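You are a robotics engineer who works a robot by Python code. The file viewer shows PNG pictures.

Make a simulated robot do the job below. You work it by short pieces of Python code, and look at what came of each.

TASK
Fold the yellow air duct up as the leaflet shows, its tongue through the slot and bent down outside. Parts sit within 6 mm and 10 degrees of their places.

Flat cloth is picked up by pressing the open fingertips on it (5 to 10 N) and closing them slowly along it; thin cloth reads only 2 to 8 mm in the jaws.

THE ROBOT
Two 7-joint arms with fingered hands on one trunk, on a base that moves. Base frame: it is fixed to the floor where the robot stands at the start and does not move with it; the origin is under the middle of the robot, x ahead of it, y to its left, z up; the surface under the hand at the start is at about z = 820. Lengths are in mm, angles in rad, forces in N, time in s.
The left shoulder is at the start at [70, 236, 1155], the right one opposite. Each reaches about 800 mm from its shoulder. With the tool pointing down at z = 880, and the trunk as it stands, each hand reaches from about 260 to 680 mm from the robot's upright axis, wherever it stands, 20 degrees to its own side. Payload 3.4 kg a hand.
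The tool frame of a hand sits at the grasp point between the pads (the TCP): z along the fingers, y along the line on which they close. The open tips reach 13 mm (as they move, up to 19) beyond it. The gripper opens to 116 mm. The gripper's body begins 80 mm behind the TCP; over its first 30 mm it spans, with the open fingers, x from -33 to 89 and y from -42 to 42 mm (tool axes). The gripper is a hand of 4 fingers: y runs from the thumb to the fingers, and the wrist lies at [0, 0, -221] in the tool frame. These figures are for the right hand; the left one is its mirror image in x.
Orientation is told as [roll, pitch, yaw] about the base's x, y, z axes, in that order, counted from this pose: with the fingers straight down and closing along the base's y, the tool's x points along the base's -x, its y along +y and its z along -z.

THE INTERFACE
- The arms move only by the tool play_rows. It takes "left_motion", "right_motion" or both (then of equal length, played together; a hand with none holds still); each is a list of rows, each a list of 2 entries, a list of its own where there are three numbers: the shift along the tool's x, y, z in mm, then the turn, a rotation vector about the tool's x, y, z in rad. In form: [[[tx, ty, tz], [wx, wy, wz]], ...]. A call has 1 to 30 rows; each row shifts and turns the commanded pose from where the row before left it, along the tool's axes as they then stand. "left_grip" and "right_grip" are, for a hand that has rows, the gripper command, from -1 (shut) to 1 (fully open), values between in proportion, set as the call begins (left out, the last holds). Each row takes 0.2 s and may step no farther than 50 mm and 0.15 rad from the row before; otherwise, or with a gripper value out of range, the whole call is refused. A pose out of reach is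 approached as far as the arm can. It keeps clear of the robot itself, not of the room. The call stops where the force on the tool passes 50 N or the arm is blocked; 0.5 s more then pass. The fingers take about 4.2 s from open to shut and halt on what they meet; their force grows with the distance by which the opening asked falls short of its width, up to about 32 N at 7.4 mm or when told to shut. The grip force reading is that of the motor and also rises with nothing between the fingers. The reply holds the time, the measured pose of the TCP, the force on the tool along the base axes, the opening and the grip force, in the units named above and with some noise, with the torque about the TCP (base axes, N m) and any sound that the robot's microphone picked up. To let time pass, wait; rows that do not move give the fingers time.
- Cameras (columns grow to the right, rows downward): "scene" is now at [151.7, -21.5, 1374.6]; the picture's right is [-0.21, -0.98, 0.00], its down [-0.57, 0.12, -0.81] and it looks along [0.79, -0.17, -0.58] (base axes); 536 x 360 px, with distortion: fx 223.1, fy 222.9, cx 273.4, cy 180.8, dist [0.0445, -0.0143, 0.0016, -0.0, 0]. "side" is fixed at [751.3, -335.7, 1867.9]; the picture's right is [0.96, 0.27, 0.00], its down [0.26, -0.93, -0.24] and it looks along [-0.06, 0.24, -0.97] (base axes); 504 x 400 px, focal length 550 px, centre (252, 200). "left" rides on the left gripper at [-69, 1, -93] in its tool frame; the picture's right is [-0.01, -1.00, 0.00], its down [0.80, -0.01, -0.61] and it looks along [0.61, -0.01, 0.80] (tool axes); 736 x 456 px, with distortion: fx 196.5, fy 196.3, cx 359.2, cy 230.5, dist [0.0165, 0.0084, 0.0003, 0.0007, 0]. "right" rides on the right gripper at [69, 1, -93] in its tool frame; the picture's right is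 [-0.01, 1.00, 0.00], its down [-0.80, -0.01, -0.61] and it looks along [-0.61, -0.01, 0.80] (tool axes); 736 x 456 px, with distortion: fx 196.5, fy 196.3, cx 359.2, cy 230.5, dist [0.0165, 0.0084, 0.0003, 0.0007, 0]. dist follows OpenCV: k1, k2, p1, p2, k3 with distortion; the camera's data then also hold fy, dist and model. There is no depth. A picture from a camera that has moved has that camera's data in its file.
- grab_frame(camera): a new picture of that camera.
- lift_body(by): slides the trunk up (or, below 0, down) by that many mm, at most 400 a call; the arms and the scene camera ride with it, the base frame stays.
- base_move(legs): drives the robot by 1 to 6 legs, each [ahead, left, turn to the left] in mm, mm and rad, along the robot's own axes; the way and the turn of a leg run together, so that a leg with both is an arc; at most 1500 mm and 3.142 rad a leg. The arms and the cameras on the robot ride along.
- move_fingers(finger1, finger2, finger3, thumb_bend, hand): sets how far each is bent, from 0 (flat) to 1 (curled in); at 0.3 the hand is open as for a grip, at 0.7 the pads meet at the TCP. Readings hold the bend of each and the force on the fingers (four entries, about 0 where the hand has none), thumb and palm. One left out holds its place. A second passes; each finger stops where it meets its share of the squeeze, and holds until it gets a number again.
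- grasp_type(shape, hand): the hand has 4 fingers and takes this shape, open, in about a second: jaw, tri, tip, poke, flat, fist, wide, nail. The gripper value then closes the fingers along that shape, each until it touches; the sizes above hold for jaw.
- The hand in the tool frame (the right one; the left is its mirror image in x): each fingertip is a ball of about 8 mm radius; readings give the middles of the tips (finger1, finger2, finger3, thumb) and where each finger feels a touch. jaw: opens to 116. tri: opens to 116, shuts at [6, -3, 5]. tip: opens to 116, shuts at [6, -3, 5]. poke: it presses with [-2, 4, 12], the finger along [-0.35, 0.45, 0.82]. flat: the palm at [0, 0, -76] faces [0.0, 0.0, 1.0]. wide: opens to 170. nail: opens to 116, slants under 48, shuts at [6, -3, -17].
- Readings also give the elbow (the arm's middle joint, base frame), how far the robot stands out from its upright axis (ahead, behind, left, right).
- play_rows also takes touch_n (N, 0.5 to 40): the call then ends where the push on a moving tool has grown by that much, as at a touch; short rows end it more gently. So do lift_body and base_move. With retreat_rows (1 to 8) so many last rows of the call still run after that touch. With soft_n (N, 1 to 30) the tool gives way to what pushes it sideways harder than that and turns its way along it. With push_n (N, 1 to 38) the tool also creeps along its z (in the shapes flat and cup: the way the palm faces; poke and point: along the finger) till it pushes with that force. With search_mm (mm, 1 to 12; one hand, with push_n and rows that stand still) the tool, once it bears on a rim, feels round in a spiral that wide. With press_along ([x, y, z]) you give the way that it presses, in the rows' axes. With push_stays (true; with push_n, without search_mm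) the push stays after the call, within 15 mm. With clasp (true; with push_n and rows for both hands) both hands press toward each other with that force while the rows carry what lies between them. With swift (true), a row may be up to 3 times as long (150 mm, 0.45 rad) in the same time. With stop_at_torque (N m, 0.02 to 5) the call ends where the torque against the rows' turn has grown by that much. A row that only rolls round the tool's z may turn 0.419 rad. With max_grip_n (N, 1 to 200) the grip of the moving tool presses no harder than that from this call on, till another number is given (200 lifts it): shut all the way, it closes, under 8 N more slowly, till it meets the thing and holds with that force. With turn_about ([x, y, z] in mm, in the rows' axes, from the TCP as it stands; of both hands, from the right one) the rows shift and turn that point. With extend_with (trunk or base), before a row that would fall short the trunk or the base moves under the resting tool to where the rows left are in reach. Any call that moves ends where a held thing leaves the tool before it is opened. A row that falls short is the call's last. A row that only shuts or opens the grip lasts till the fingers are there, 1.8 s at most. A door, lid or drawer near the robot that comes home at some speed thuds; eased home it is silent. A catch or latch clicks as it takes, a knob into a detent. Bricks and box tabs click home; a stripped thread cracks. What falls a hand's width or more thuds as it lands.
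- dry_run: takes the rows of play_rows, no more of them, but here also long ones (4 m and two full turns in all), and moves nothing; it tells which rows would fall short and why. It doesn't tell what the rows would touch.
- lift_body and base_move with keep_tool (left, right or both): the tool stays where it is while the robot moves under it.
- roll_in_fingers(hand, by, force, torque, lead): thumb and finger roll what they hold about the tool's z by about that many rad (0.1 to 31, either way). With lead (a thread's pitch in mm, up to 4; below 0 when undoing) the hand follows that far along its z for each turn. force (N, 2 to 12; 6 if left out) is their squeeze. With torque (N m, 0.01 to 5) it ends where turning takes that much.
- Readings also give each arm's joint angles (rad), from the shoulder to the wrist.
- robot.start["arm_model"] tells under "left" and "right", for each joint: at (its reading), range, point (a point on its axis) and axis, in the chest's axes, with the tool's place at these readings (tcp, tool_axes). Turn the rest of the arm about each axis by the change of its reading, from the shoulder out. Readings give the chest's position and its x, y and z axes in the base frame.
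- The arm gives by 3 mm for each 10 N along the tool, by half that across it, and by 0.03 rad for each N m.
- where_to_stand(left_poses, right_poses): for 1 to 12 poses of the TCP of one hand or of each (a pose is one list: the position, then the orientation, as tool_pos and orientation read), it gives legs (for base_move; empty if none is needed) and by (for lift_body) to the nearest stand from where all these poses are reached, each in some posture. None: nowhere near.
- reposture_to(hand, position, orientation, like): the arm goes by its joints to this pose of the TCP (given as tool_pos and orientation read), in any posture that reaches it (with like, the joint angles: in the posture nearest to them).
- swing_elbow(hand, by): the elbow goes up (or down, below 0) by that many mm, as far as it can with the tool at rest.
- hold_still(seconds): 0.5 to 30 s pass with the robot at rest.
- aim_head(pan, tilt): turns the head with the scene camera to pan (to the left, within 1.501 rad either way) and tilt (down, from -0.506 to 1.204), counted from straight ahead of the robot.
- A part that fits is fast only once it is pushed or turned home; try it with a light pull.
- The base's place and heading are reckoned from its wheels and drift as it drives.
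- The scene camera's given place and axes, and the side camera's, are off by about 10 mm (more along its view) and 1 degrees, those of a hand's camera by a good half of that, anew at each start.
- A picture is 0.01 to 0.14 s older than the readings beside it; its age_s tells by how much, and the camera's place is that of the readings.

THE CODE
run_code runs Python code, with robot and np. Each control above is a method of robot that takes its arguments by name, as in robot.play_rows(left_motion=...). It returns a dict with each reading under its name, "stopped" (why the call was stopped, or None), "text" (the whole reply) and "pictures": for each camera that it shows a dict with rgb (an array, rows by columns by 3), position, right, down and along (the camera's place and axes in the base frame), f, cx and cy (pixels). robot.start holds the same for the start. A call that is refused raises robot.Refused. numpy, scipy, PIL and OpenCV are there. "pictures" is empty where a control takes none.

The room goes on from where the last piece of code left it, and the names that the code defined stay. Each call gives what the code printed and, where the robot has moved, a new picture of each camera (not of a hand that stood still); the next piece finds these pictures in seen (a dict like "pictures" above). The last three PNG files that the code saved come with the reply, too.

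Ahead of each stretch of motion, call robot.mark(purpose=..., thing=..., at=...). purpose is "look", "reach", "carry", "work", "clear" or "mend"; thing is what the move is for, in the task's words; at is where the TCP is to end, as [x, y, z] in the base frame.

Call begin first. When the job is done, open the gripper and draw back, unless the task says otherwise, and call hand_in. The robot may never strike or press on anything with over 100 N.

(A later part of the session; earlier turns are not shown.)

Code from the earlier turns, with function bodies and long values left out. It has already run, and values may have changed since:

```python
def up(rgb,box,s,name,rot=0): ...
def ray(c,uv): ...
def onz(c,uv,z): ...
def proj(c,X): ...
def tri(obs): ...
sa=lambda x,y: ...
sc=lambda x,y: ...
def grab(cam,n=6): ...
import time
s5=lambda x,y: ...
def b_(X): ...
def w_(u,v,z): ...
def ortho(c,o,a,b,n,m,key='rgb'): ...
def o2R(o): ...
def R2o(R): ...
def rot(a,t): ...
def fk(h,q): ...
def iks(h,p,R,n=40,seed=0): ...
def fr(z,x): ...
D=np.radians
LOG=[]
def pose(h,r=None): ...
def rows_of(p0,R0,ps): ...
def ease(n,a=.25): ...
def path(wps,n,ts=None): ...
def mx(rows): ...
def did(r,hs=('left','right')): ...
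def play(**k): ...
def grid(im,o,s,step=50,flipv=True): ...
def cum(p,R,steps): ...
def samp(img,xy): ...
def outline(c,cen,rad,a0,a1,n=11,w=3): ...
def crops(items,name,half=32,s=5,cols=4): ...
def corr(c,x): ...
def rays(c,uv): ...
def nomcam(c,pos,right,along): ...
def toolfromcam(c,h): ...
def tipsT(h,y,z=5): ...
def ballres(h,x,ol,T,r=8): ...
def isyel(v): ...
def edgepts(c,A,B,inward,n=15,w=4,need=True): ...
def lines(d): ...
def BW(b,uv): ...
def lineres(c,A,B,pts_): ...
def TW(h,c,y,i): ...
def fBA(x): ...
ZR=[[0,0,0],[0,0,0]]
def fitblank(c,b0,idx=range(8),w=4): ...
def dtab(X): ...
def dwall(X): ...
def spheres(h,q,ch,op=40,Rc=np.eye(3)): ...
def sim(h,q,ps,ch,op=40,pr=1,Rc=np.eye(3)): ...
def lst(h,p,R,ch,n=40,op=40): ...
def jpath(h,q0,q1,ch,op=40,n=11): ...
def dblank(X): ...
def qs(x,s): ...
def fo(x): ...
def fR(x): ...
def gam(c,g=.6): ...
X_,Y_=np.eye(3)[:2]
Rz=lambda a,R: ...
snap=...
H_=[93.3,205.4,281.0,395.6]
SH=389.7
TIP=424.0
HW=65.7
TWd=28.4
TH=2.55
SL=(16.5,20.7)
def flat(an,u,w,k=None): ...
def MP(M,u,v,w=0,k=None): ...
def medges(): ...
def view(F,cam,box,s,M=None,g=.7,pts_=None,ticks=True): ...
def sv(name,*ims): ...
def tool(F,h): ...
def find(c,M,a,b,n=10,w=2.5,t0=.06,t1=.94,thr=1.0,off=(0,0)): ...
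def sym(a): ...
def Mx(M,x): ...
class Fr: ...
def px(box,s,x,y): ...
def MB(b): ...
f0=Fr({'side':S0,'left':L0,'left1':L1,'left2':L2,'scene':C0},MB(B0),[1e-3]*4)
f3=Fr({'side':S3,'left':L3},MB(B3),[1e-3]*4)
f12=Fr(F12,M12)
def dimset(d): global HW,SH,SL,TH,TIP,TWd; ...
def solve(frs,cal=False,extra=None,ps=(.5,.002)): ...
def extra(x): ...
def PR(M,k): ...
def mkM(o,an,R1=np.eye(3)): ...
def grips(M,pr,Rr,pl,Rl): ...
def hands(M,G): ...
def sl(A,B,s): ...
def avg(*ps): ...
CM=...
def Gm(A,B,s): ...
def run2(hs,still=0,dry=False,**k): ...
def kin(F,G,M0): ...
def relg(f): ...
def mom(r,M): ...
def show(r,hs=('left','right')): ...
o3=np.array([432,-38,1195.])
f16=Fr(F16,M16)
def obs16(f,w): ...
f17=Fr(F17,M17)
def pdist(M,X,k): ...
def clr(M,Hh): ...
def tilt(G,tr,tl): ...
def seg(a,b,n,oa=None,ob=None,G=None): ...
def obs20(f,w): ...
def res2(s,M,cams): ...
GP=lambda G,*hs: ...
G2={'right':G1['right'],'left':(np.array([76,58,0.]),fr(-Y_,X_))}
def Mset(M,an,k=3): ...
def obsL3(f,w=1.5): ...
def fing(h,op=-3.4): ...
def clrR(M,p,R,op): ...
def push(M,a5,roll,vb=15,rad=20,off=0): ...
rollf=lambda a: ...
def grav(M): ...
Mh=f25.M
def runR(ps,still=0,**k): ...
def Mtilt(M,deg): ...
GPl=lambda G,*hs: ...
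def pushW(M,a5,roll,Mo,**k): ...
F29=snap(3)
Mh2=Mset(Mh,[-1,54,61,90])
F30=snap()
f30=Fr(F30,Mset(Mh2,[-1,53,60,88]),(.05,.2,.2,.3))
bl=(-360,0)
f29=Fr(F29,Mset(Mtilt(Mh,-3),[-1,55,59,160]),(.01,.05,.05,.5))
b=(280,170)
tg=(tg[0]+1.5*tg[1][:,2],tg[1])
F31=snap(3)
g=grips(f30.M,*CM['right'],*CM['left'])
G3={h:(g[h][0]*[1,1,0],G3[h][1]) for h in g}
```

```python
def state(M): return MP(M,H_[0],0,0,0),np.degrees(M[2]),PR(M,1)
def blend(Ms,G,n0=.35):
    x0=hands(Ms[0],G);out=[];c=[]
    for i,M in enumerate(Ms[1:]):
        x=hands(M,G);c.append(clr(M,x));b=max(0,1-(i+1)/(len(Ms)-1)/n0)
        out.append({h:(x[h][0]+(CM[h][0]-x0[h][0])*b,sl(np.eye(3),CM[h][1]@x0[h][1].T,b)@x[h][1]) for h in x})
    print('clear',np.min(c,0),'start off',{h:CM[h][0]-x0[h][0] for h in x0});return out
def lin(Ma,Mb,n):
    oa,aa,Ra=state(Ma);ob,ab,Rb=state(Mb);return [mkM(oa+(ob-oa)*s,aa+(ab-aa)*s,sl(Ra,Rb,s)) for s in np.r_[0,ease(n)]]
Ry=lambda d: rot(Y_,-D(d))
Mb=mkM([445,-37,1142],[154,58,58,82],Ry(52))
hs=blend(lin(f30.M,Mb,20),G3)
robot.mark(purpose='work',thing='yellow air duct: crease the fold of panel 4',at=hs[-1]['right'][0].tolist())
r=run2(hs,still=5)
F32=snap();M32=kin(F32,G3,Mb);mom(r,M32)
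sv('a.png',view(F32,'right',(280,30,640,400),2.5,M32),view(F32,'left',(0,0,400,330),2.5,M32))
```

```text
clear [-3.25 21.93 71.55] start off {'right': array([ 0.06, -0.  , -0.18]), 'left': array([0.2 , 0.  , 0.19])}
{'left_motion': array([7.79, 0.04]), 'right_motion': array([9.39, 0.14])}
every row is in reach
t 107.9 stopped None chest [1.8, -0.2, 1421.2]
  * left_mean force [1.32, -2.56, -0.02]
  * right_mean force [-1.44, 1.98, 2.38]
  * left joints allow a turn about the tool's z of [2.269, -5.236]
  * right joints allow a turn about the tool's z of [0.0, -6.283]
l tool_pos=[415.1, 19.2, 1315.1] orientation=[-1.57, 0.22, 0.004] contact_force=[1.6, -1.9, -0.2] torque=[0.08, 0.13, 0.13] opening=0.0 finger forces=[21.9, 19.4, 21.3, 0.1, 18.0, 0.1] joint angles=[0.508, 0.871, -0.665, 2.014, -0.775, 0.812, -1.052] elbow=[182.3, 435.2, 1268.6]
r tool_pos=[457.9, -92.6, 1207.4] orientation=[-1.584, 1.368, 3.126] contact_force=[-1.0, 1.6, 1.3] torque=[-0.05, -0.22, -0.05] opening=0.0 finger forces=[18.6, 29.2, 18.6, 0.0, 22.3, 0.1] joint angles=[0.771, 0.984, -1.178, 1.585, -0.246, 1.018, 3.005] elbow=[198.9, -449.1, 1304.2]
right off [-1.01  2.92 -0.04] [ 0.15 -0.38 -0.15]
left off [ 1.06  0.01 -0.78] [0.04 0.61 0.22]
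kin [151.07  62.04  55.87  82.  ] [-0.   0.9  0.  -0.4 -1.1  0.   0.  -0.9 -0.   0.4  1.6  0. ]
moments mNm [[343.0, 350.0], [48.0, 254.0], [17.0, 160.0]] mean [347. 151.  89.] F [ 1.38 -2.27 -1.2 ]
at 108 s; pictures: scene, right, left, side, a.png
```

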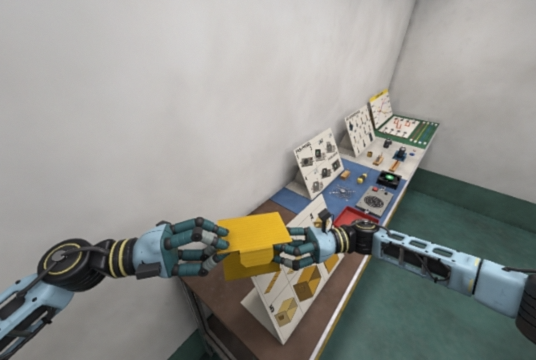

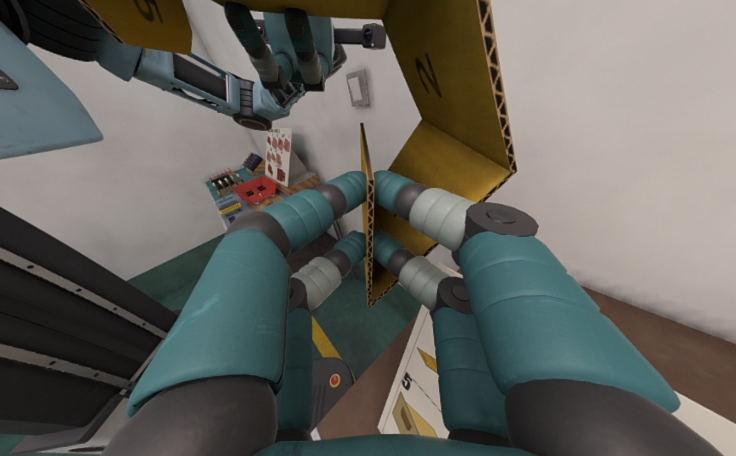

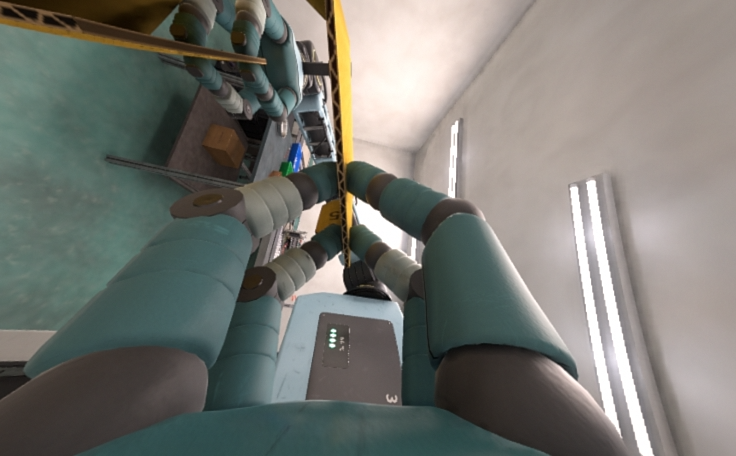

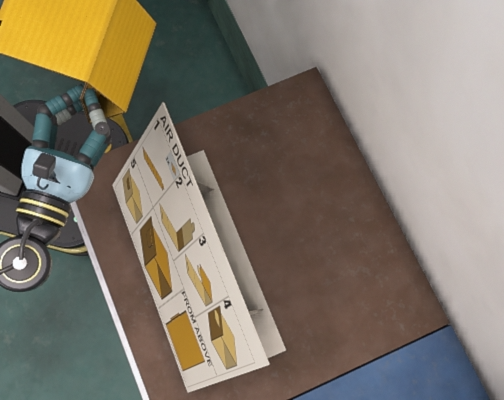

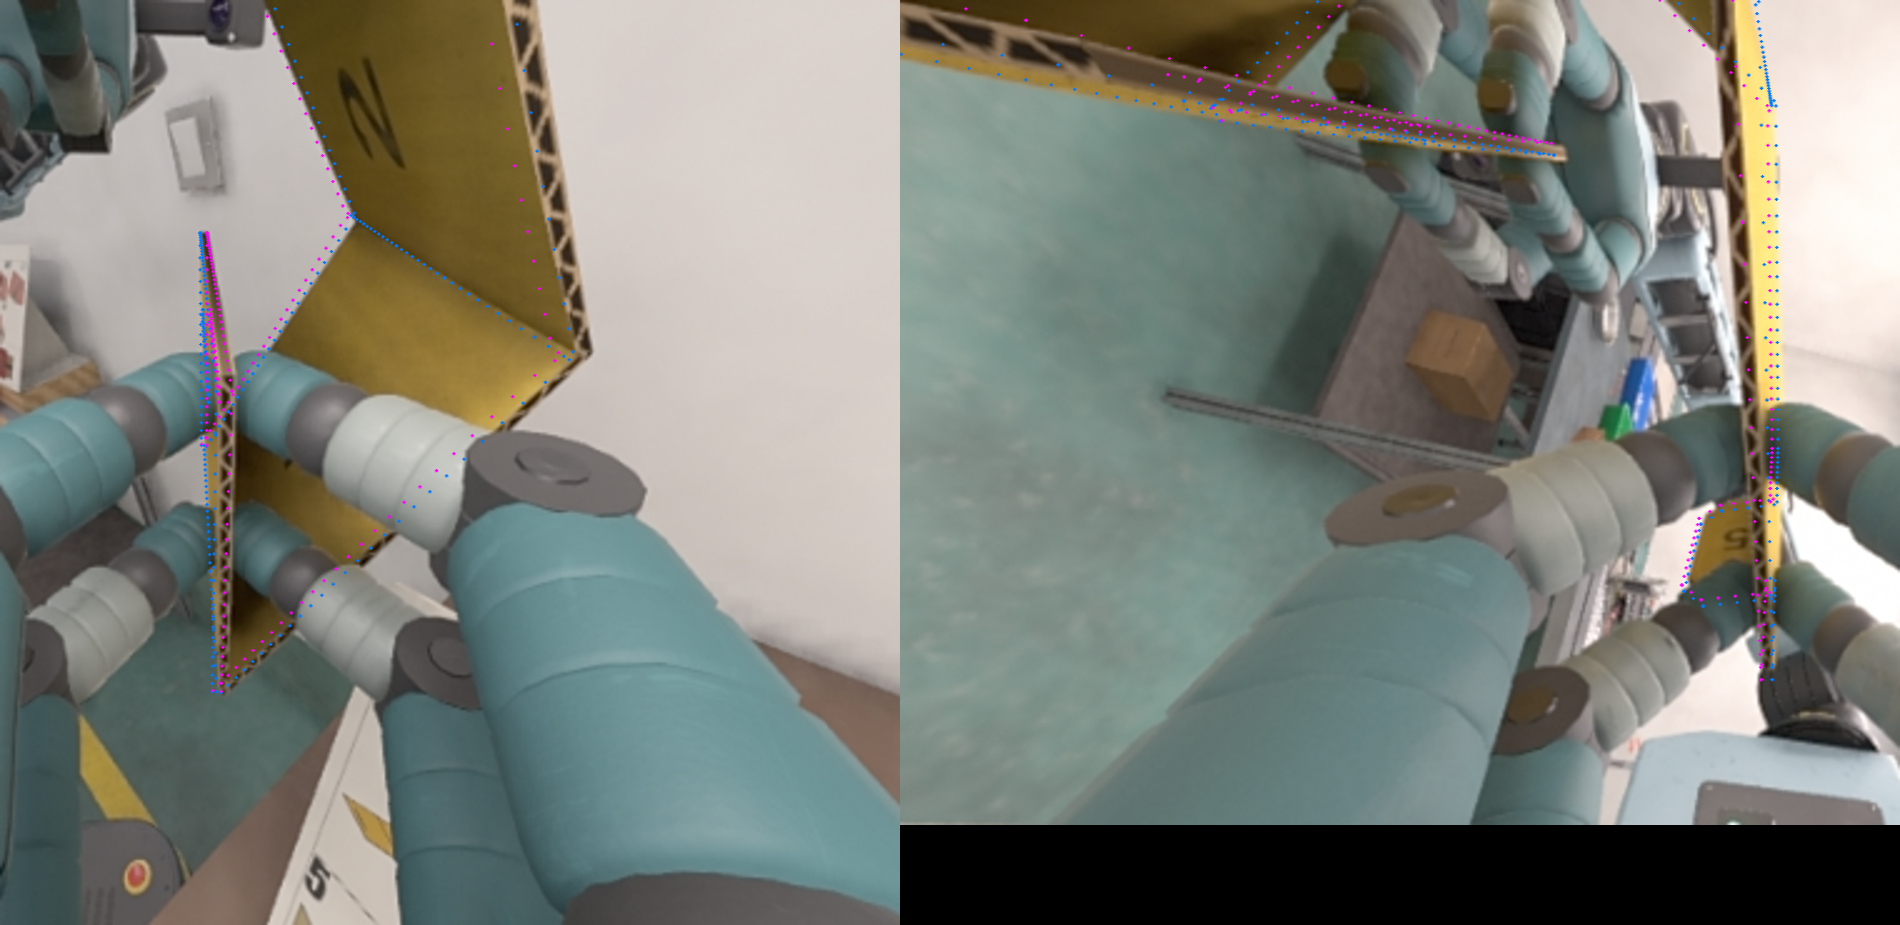

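```python
Mc=mkM([436,-37,1144],[75,58,62,82],Ry(24))
hs=blend(lin(Mb,Mc,10),G3)
robot.mark(purpose='work',thing='yellow air duct: ease the fold of panel 4 back',at=hs[-1]['right'][0].tolist())
r=run2(hs)
robot.mark(purpose='clear',thing='yellow air duct, panel 4',at=CM['right'][0].tolist())
r=play(right_motion=[ZR]*2,right_grip=-0.7)
F33=snap()
sv('a.png',view(F33,'right',(280,0,640,400),2.5,Mc),view(F33,'left',(0,0,400,330),2.5,Mc))
```

```text
clear [-1.55 21.93 71.49] start off {'right': array([ 0., -0.,  0.]), 'left': array([0., 0., 0.])}
{'left_motion': array([9.9 , 0.06]), 'right_motion': array([9.03, 0.12])}
every row is in reach
t 110.4 stopped None chest [1.8, -0.3, 1421.2]
  * left joints allow a turn about the tool's z of [2.443, -4.712]
  * right joints allow a turn about the tool's z of [1.047, -5.585]
l tool_pos=[488.8, 19.0, 1307.9] orientation=[-1.574, 0.63, -0.004] contact_force=[-0.4, 0.3, 0.6] torque=[0.0, 0.04, 0.08] opening=0.0 finger forces=[19.8, 21.4, 21.4, 0.0, 19.7, 0.1] joint angles=[0.728, 0.728, -0.785, 1.67, -0.712, 0.942, -0.728] elbow=[230.7, 402.3, 1273.0]
r tool_pos=[394.2, -94.0, 1196.4] orientation=[1.573, 0.889, 0.001] contact_force=[-0.5, -0.7, -0.1] torque=[-0.02, 0.0, -0.03] opening=0.3 finger forces=[20.2, 21.2, 21.4, 0.0, 20.1, 0.1] joint angles=[0.482, 1.11, -0.991, 1.824, -0.302, 0.946, 2.079] elbow=[150.5, -471.0, 1303.1]
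right off [0.3  1.52 0.41] [ 0.08 -0.06 -0.04]
left off [ 1.75 -0.19 -0.01] [-0.15  0.1  -0.12]
t 111.7 stopped None chest [1.9, -0.4, 1421.2]
  * left_mean force [0.05, -0.08, -0.02]
  * right_mean force [0.02, -0.21, -0.13]
  * right joints allow a turn about the tool's z of [1.047, -5.585]
r tool_pos=[394.2, -94.1, 1196.2] orientation=[1.573, 0.889, 0.002] contact_force=[-0.5, 0.5, 0.1] torque=[0.02, 0.0, 0.0] opening=18.5 finger forces=[0.0, 0.0, 0.0, 0.0, 0.1, 0.1] joint angles=[0.482, 1.11, -0.991, 1.822, -0.302, 0.948, 2.079] elbow=[150.5, -471.0, 1303.1]
at 112 s; pictures: scene, right, left, side, a.png
```

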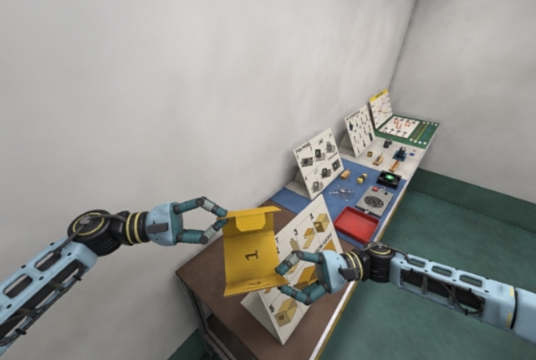

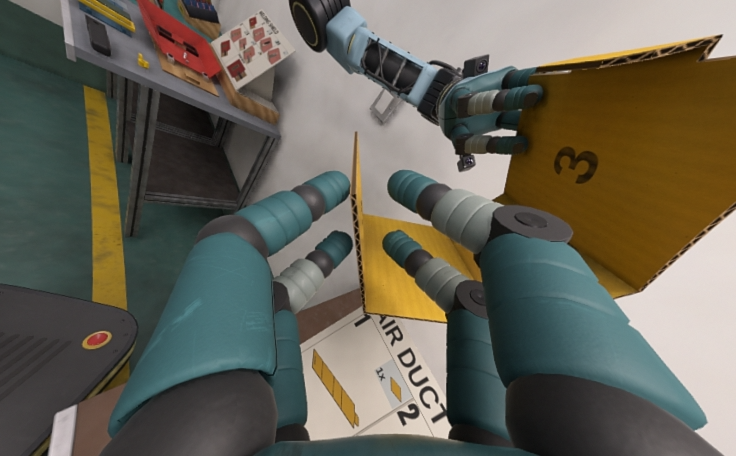

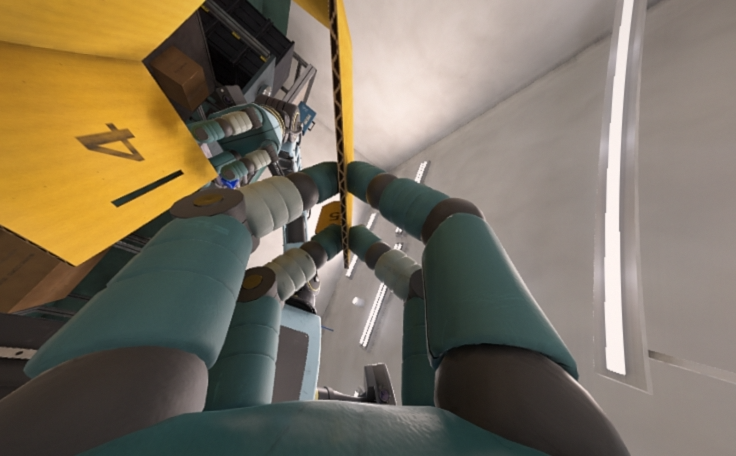

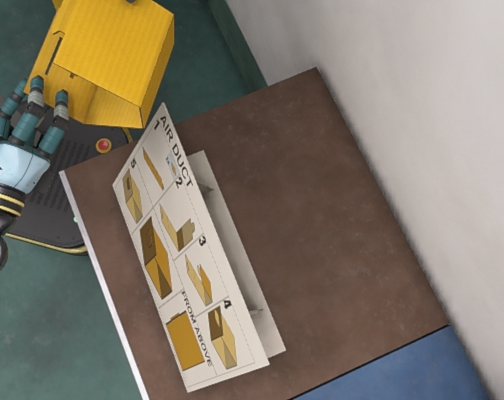

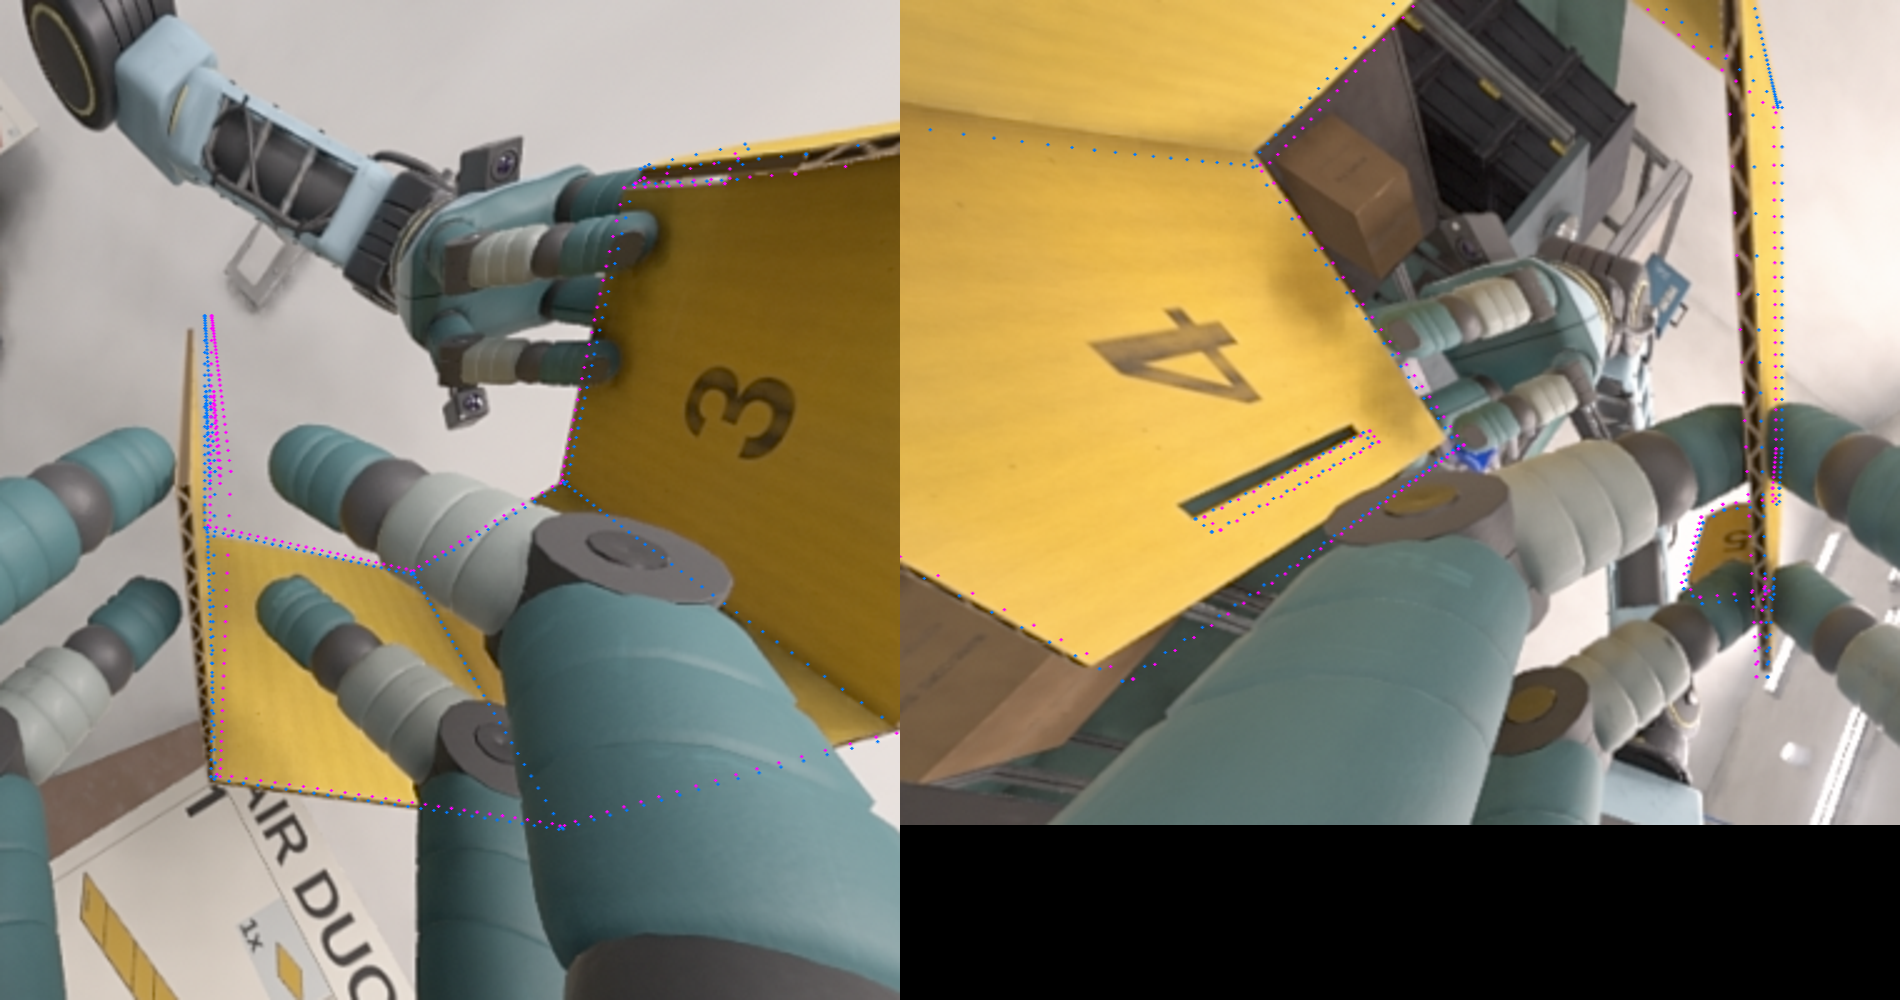

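```python
f33=Fr(F33,Mset(Mc,[72,57,62,82]),(.2,.2,.2,.3));f33.gp=GPl(G2,'left');b=(280,0);bl=(-360,0)
f33.p('right','(0,W,0,0)',px(b,2.5,190,328),.5);f33.p('right','(0,-W,0,0)',px(b,2.5,183,484),.5);f33.p('right','(H1,-W,0,1)',px(b,2.5,211,782),1);f33.p('left','(0,W,t,0)',px(bl,2.5,1090,667),.7);f33.p('left','(0,-W,t,0)',px(bl,2.5,1443,439),.7);solve([f33])
def obs33(f,w=2):
    obsL3(f)
    for a,b_2,k in [('(0,-W,t,0)','(H1,-W,t,0)',dict(t0=.5)),('(H1,-W,t,1)','(H2,-W,t,1)',{}),('(0,W,t,0)','(0,-W,t,0)',dict(t1=.4)),('(S0,-27,t,0)','(S0,27,t,0)',{}),('(S1,-27,t,0)','(S1,27,t,0)',{}),('(TIP,-20,t,4)','(TIP,20,t,4)',{})]: f.e('left',a,b_2,w=w,**k)
    for a,b_2,k in [('(H3,-W,-t,3)','(SH,-W,-t,3)',{}),('(H3,W,t,3)','(SH,W,t,3)',dict(t1=.35,n=4)),('(H1,-W,-t,1)','(H2,-W,-t,1)',dict(t1=.5)),('(H1,W,t,1)','(H2,W,t,1)',dict(t0=.1,t1=.8)),('(0,-W,-t,0)','(H1,-W,-t,0)',{})]: f.e('right',a,b_2,w=w,**k)
obs33(f33);solve([f33]);relg(f33)
sv('a.png',view(F33,'right',(520,20,736,110),8,f33.M))
```

```text
angles [74.26 54.81 62.33 82.  ] med 0.4 {'left': [0.1, 0.4, -0.1, -1.6, 0.6, -0.4], 'right': [-0.0, 0.6, -0.2, -0.0, 0.7, 0.5]}
angles [73.35 56.46 61.46 79.33] med 0.4 {'left': [0.2, 0.4, -0.4, -1.2, 1.8, 0.3], 'right': [-0.1, 0.7, -1.6, 0.3, 5.4, 1.2]}
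right [ 22.57 -55.29   5.53] [-0.16  3.68  0.85]
left [75.94 57.08 -0.07] [ 0.04  0.15 -0.74]
o [ 438.24  -38.76 1141.79] R1 [ -0.53 -26.15  -0.77]
at 112 s; pictures: a.png
```

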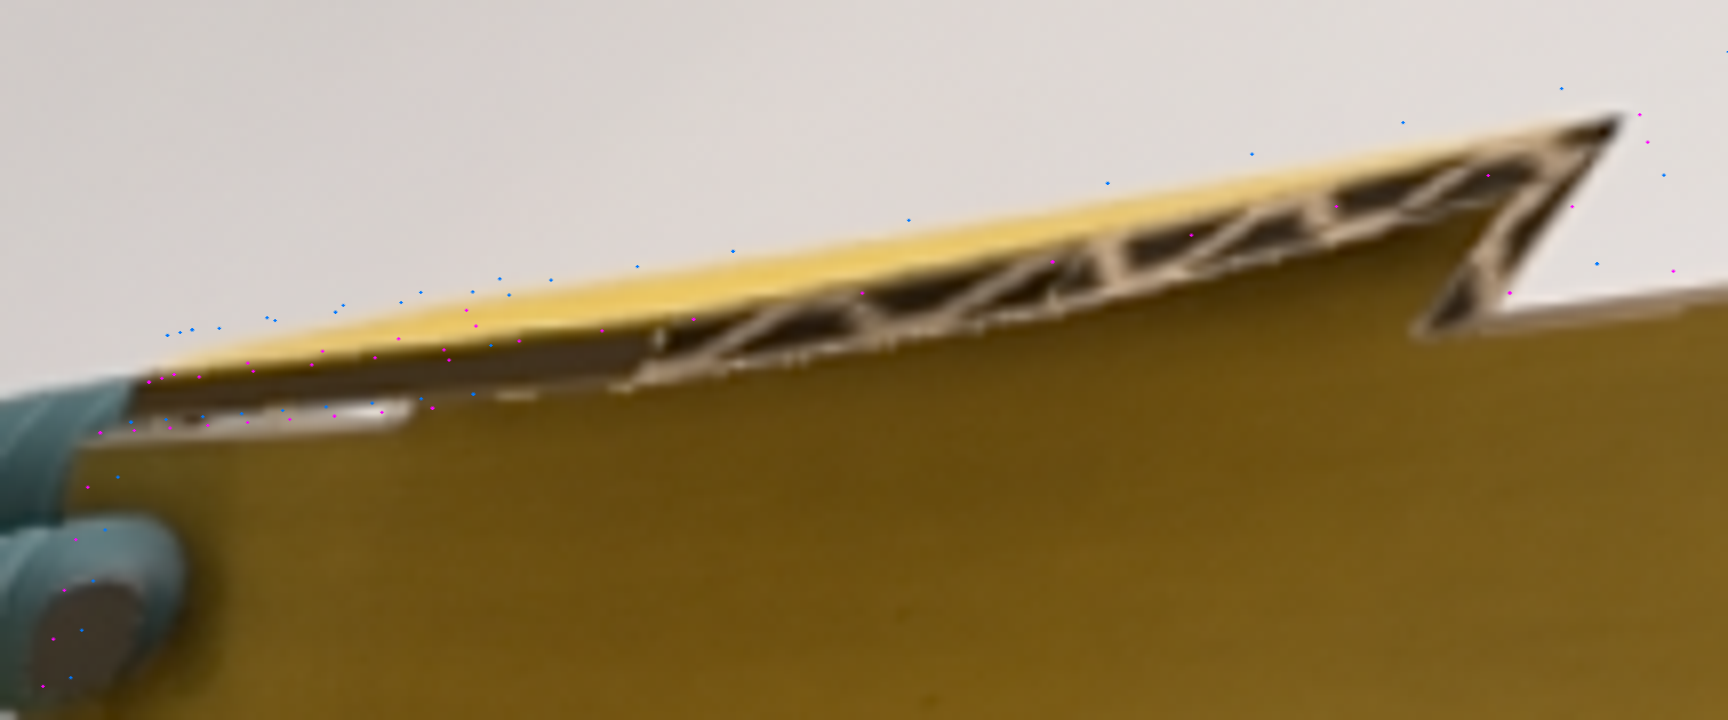

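```python
b=(520,20)
f33.p('right','(SH,-T,t,3)',px(b,8,1412,340),.7);f33.p('right','(SH,-T,-t,3)',px(b,8,1492,305),.7);f33.p('right','(TIP,-20,t,4)',px(b,8,635,388),1.5);f33.p('right','(SH,T,t,3)',px(b,8,400,432),1)
f33.l('right','(H5,-T,t,4)','(412,-T,t,4)',[px(b,8,1075,306),px(b,8,1480,205)],.5);f33.l('right','(H5,-T,-t,4)','(412,-T,-t,4)',[px(b,8,1090,240),px(b,8,1610,117)],.5);f33.l('right','(SH,-T,-t,3)','(H5,-T,-t,3)',[px(b,8,1615,130)],.5);f33.l('right','(TIP,-T,-t,4)','(TIP,T,-t,4)',[px(b,8,150,378),px(b,8,640,320)],.5)
f32=Fr(F32,M32,(.2,.2,.2,.05));f32.gp=GPl(G3,'left','right');b=(280,30)
f32.p('right','(H2,W,t,1)',px(b,2.5,355,222),1);f32.p('right','(H2,-W,0,1)',px(b,2.5,584,355),1);f32.p('right','(0,W,0,0)',px(b,2.5,205,232),.5);f32.p('right','(0,-W,0,0)',px(b,2.5,225,373),.7);f32.p('right','(H1,-W,0,0)',px(b,2.5,223,692),1);f32.p('left','(0,-W,0,0)',px(bl,2.5,1565,154),.7);solve([f32])
obsL3(f32)
for a,b_2,k in [('(H2,-W,-t,2)','(H3,-W,-t,2)',{}),('(H2,W,t,2)','(H3,W,t,2)',{}),('(H1,W,t,1)','(H2,W,t,1)',dict(t0=.5)),('(H1,-W,-t,1)','(H2,-W,-t,1)',dict(t0=.8,n=4)),('(H3,W,t,3)','(SH,W,t,3)',dict(t1=.3,n=4))]: f32.e('right',a,b_2,w=3,**k)
solve([f32])
def dimset(d):
    global HW,SH,TIP,TWd,TH,SL
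    HW,SH,TIP,TWd,TH=d[:5];SL=(d[5],d[6]);H_[:]=np.array([92.6,203.9,279.0,392.4])*SH/386.77
t0=time.time();s=solve([f0,f3,f12,f16,f17,f32,f33],True,extra);print(time.time()-t0,H_)
relg(f33)
sv('a.png',view(F33,'right',(520,20,736,110),8,f33.M))
sv('b.png',view(F33,'right',(330,0,736,340),2.5,f33.M),view(F33,'left',(0,0,400,330),2.5,f33.M))
```

```text
angles [149.23  67.08  50.09  82.  ] med 0.49 {'left': [-0.2, -0.2, -0.3, 1.3, -1.0, -0.2], 'right': [-0.1, 0.0, -0.2, 0.7, -0.2, -0.5]}
angles [149.82  64.91  52.14  82.  ] med 0.69 {'left': [0.1, -0.2, -0.3, 1.1, -2.1, -1.5], 'right': [-0.1, -0.1, -0.2, -1.2, -0.4, -1.0]}
angles [ 0.  0.  0. -0.] med 0.12 {'left': [0.3, 0.1, -0.0, -0.2, 0.9, 1.0], 'left1': [0.0, 0.3, 0.5, -0.2, 0.2, 1.7], 'left2': [0.1, -0.0, -0.4, 0.4, 0.4, 0.8], 'scene': [0.1, 0.0, 0.1, -0.1, 1.0, -0.8]}
angles [0.   0.01 0.01 0.  ] med 0.16 {'left': [-0.2, 0.0, -0.1, 0.7, 0.2, 0.1]}
angles [-3.23 -0.28 -0.04 -0.07] med 0.26 {'left': [-0.3, 1.1, -0.0, -1.6, 0.0, -1.0], 'right': [-0.2, -0.2, -0.5, 1.2, -0.6, -0.6], 'scene': [0.0, -0.1, -0.0, 1.0, -0.2, 0.3]}
angles [  2.39  86.78 106.1    0.  ] med 0.29 {'left': [0.3, 0.8, -0.0, -0.5, -2.5, -1.9], 'right': [0.2, 0.3, 0.2, -1.5, -1.8, -1.9], 'scene': [0.0, 0.1, 0.1, -0.3, 0.7, 1.0]}
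angles [ 1.9  87.98 89.4   0.  ] med 0.28 {'left': [-0.6, 0.1, 0.1, -0.9, -0.2, 0.8], 'right': [0.1, 0.5, 0.4, -0.5, 0.9, 1.5], 'scene': [0.0, -0.1, -0.0, 0.7, 0.3, 0.8]}
angles [149.51  65.24  51.85  82.  ] med 0.65 {'left': [0.0, -0.2, -0.2, 0.9, -1.8, -0.9], 'right': [-0.1, -0.1, -0.2, -0.7, -0.5, -0.7]}
angles [73.15 56.73 61.1  81.7 ] med 0.39 {'left': [0.0, 0.4, -0.3, -1.5, 1.5, 0.3], 'right': [-0.1, 0.5, -0.7, 0.6, 4.8, 1.1]}
left [ 5.68  6.07 13.25 -3.59  8.4  -7.22]
right [-5.01  1.21 12.65 -9.16  3.32  0.46]
scene [ -8.41   9.64 -10.17   2.47   8.6  -15.56]
side [ 3.38 -8.12  1.29  4.09 -5.2   3.37]
[ 65.39 386.78 420.53  28.24   2.23  16.27  20.26]
46.968170166015625 [np.float64(92.60295871161586), np.float64(203.90651491683016), np.float64(279.0089144766827), np.float64(392.4125377801086)]
right [ 22.1  -55.86   5.78] [-0.22  3.67  0.65]
left [76.25 56.75  0.05] [ 0.15 -0.15 -0.55]
o [ 438.29  -37.94 1141.44] R1 [ -0.32 -25.93  -0.73]
at 112 s; pictures: a.png
```

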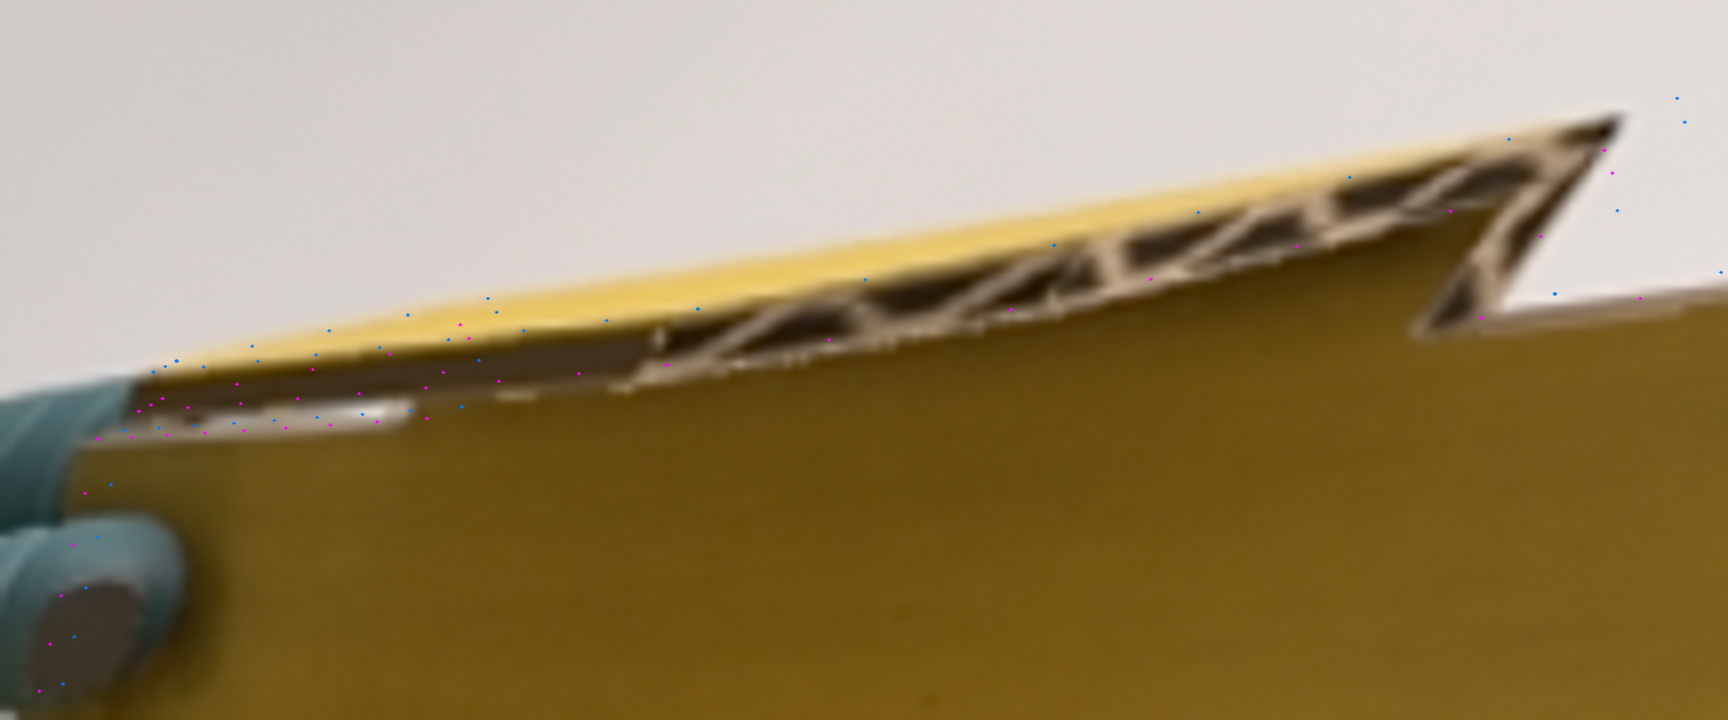

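```python
def rays(c,uv):
    uv=np.array(uv,float).reshape(-1,2);xd=(uv[:,0]-c['cx'])/c['f'];yd=(uv[:,1]-c['cy'])/c.get('fy',c['f']);d=c.get('dist',np.zeros(5));x,y=xd.copy(),yd.copy()
    for _ in range(12):
        r2=x*x+y*y;k=1+d[0]*r2+d[1]*r2*r2;g=1+2*d[0]*r2+3*d[1]*r2*r2
        ex=x*k+2*d[2]*x*y+d[3]*(r2+2*x*x)-xd;ey=y*k+d[2]*(r2+2*y*y)+2*d[3]*x*y-yd;x=x-ex/g;y=y-ey/g
    r=x[:,None]*c['right']+y[:,None]*c['down']+c['along'];return r/np.linalg.norm(r,axis=1)[:,None]
for h5 in (390.8,391.4,392,392.6):
    H_[3]=h5;s=solve([f33]);print(h5,s.cost)
H_[3]=392.0;solve([f33]);M33=f33.M
OP=12;rollg=lambda a:40+(a-70)*.44
Mo=Mtilt(M33,-7)
CM['right']=avg(tool(F33,'right'),pose('right'));p0,R0_=CM['right']
pre=pushW(M33,62,38,Mtilt(M33,-4),vb=-45,rad=18);tg=pushW(M33,68,rollg(68),Mo,rad=18)
wp=[(p0,R0_),(p0+[0,-26,2],sl(R0_,pre[1],.06)),((p0+pre[0])/2*[1,0,1]+[-8,-124,0],sl(R0_,pre[1],.6)),pre,tg]
ps=path(wp,14,ts=np.array([0,.2,.48,.74,1]));print(np.array([clrR(M33,*p,OP).min() for p in ps]),mx(rows_of(p0,R0_,ps)))
ps2=[];c=[]
for s in ease(13):
    a=68+112*s;M=Mtilt(M33,10*max(0,(a-110)/70)**1.3);p=pushW(M,a,rollg(a),Mtilt(M33,-7+5*s*s),rad=18);ps2.append(p);c.append(clrR(push(M,a,0)[1],*p,OP).round(1))
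print(np.array(c)[::2])
```

```text
angles [73.29 57.28 59.93 78.14] med 0.42 {'left': [0.0, 0.1, -0.6, 0.1, 1.3, -0.2], 'right': [-0.2, 0.4, -1.1, -0.2, 6.7, 0.3]}
390.8 59.78988248708139
angles [73.19 57.28 60.08 80.21] med 0.43 {'left': [0.1, 0.2, -0.5, -0.6, 1.5, -0.1], 'right': [-0.2, 0.5, -0.8, 0.2, 7.5, 0.4]}
391.4 47.81244976409751
angles [73.15 57.07 60.53 81.47] med 0.38 {'left': [0.1, 0.3, -0.4, -1.3, 1.6, 0.1], 'right': [-0.2, 0.6, -0.7, 0.6, 6.7, 0.8]}
392 36.17090793017793
angles [73.15 56.62 61.29 81.93] med 0.4 {'left': [0.0, 0.5, -0.2, -1.5, 1.4, 0.3], 'right': [-0.0, 0.5, -0.7, 0.6, 4.0, 1.2]}
392.6 31.319279145777696
angles [73.15 57.07 60.53 81.47] med 0.38 {'left': [0.1, 0.3, -0.4, -1.3, 1.6, 0.1], 'right': [-0.2, 0.6, -0.7, 0.6, 6.7, 0.8]}
[-1.79 -1.84  0.64  5.87  8.01 21.76 36.9  33.13 17.06  1.32 -1.67 -0.72  0.2   0.57] (np.float64(30.892913989888406), np.float64(0.19552270848775927))
[[ 52.2 105.   97.8  15.7  -0. ]
 [ 48.1  98.3  90.4  14.7  -0. ]
 [ 49.8  88.5  76.3  12.7   0. ]
 [ 56.   78.6  61.5  10.    0. ]
 [ 63.2  68.   47.1   6.9   0. ]
 [ 69.4  62.5  35.7   2.2   0. ]
 [ 70.1  61.5  32.4   0.    0. ]]
at 112 s; pictures: none, as the robot has not moved
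```

```python
H_[3]=392.6;solve([f33]);M33=f33.M;OP=18;rollg=lambda a:34+(a-70)*.49
pre=pushW(M33,66,30,Mtilt(M33,-4),vb=-45,rad=18);tg=pushW(M33,68,rollg(68),Mo,rad=18)
wp=[(p0,R0_),(p0+[0,-26,2],sl(R0_,pre[1],.12)),((p0+pre[0])/2*[1,0,1]+[-8,-124,0],sl(R0_,pre[1],.58)),pre,tg]
ps=path(wp,15,ts=np.array([0,.2,.48,.75,1]));c=np.array([clrR(M33,*p,OP).min() for p in ps]);print(c,mx(rows_of(p0,R0_,ps)))
ps2=[]
for s in ease(13):
    a=68+112*s;M=Mtilt(M33,10*max(0,(a-110)/70)**1.3);ps2.append(pushW(M,a,rollg(a),Mtilt(M33,-7+5*s*s),rad=18))
if c[3:].min()>2:
    robot.mark(purpose='reach',thing='tongue of the yellow air duct',at=tg[0].tolist())
    r=runR(ps);F34=snap(2)
    robot.mark(purpose='work',thing='tongue of the yellow air duct: crease it flat',at=ps2[-1][0].tolist())
    r=runR(ps2,4)
    F35=snap(3);Mt=push(Mtilt(M33,8),172,0)[1]
    sv('a.png',view(F35,'right',(280,170,480,420),4,Mt),view(F35,'left',(250,130,400,330),5,Mt))
```

```text
angles [73.15 56.62 61.29 81.93] med 0.4 {'left': [0.0, 0.5, -0.2, -1.5, 1.4, 0.3], 'right': [-0.0, 0.5, -0.7, 0.6, 4.0, 1.2]}
[ 1.17  1.32  2.3   6.58  6.27 13.07 28.99 42.55 24.64 16.56  5.9   4.79  4.43  4.16  4.06] (np.float64(29.547531131874877), np.float64(0.13489696441007862))
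[29.55  0.13] every row is in reach
t 115.1 stopped None chest [2.0, -0.1, 1421.2]
  * right joints allow a turn about the tool's z of [2.443, -5.061]
r tool_pos=[415.8, -24.1, 1315.0] orientation=[1.662, 0.065, -0.078] contact_force=[0.3, 0.4, -0.1] torque=[-0.01, 0.03, 0.0] opening=19.2 finger forces=[0.0, 0.0, 0.0, 0.1, 0.1, 0.0] joint angles=[0.572, 1.004, -0.85, 2.056, -0.426, 0.637, 1.606] elbow=[173.1, -456.4, 1292.2]
off [-0.49 -0.23  1.36]
[7.4 0.1] every row is in reach
t 118.6 stopped None chest [2.3, -0.0, 1421.2]
  * left_mean force [4.45, -0.24, 1.23]
  * right_mean force [-4.06, -0.02, -1.54]
  * right joints allow a turn about the tool's z of [3.142, -4.014]
r tool_pos=[470.7, -29.0, 1292.9] orientation=[1.604, -0.908, -0.062] contact_force=[-4.6, -0.3, -1.1] torque=[-0.01, -0.14, 0.05] opening=18.7 finger forces=[0.0, 4.2, 0.0, 0.1, 0.0, 0.1] joint angles=[0.602, 0.785, -0.735, 1.77, -0.702, 0.881, 0.829] elbow=[204.2, -411.7, 1259.8]
off [-0.5  -0.99 -0.62]
at 119 s; pictures: scene, right, side, a.png
```

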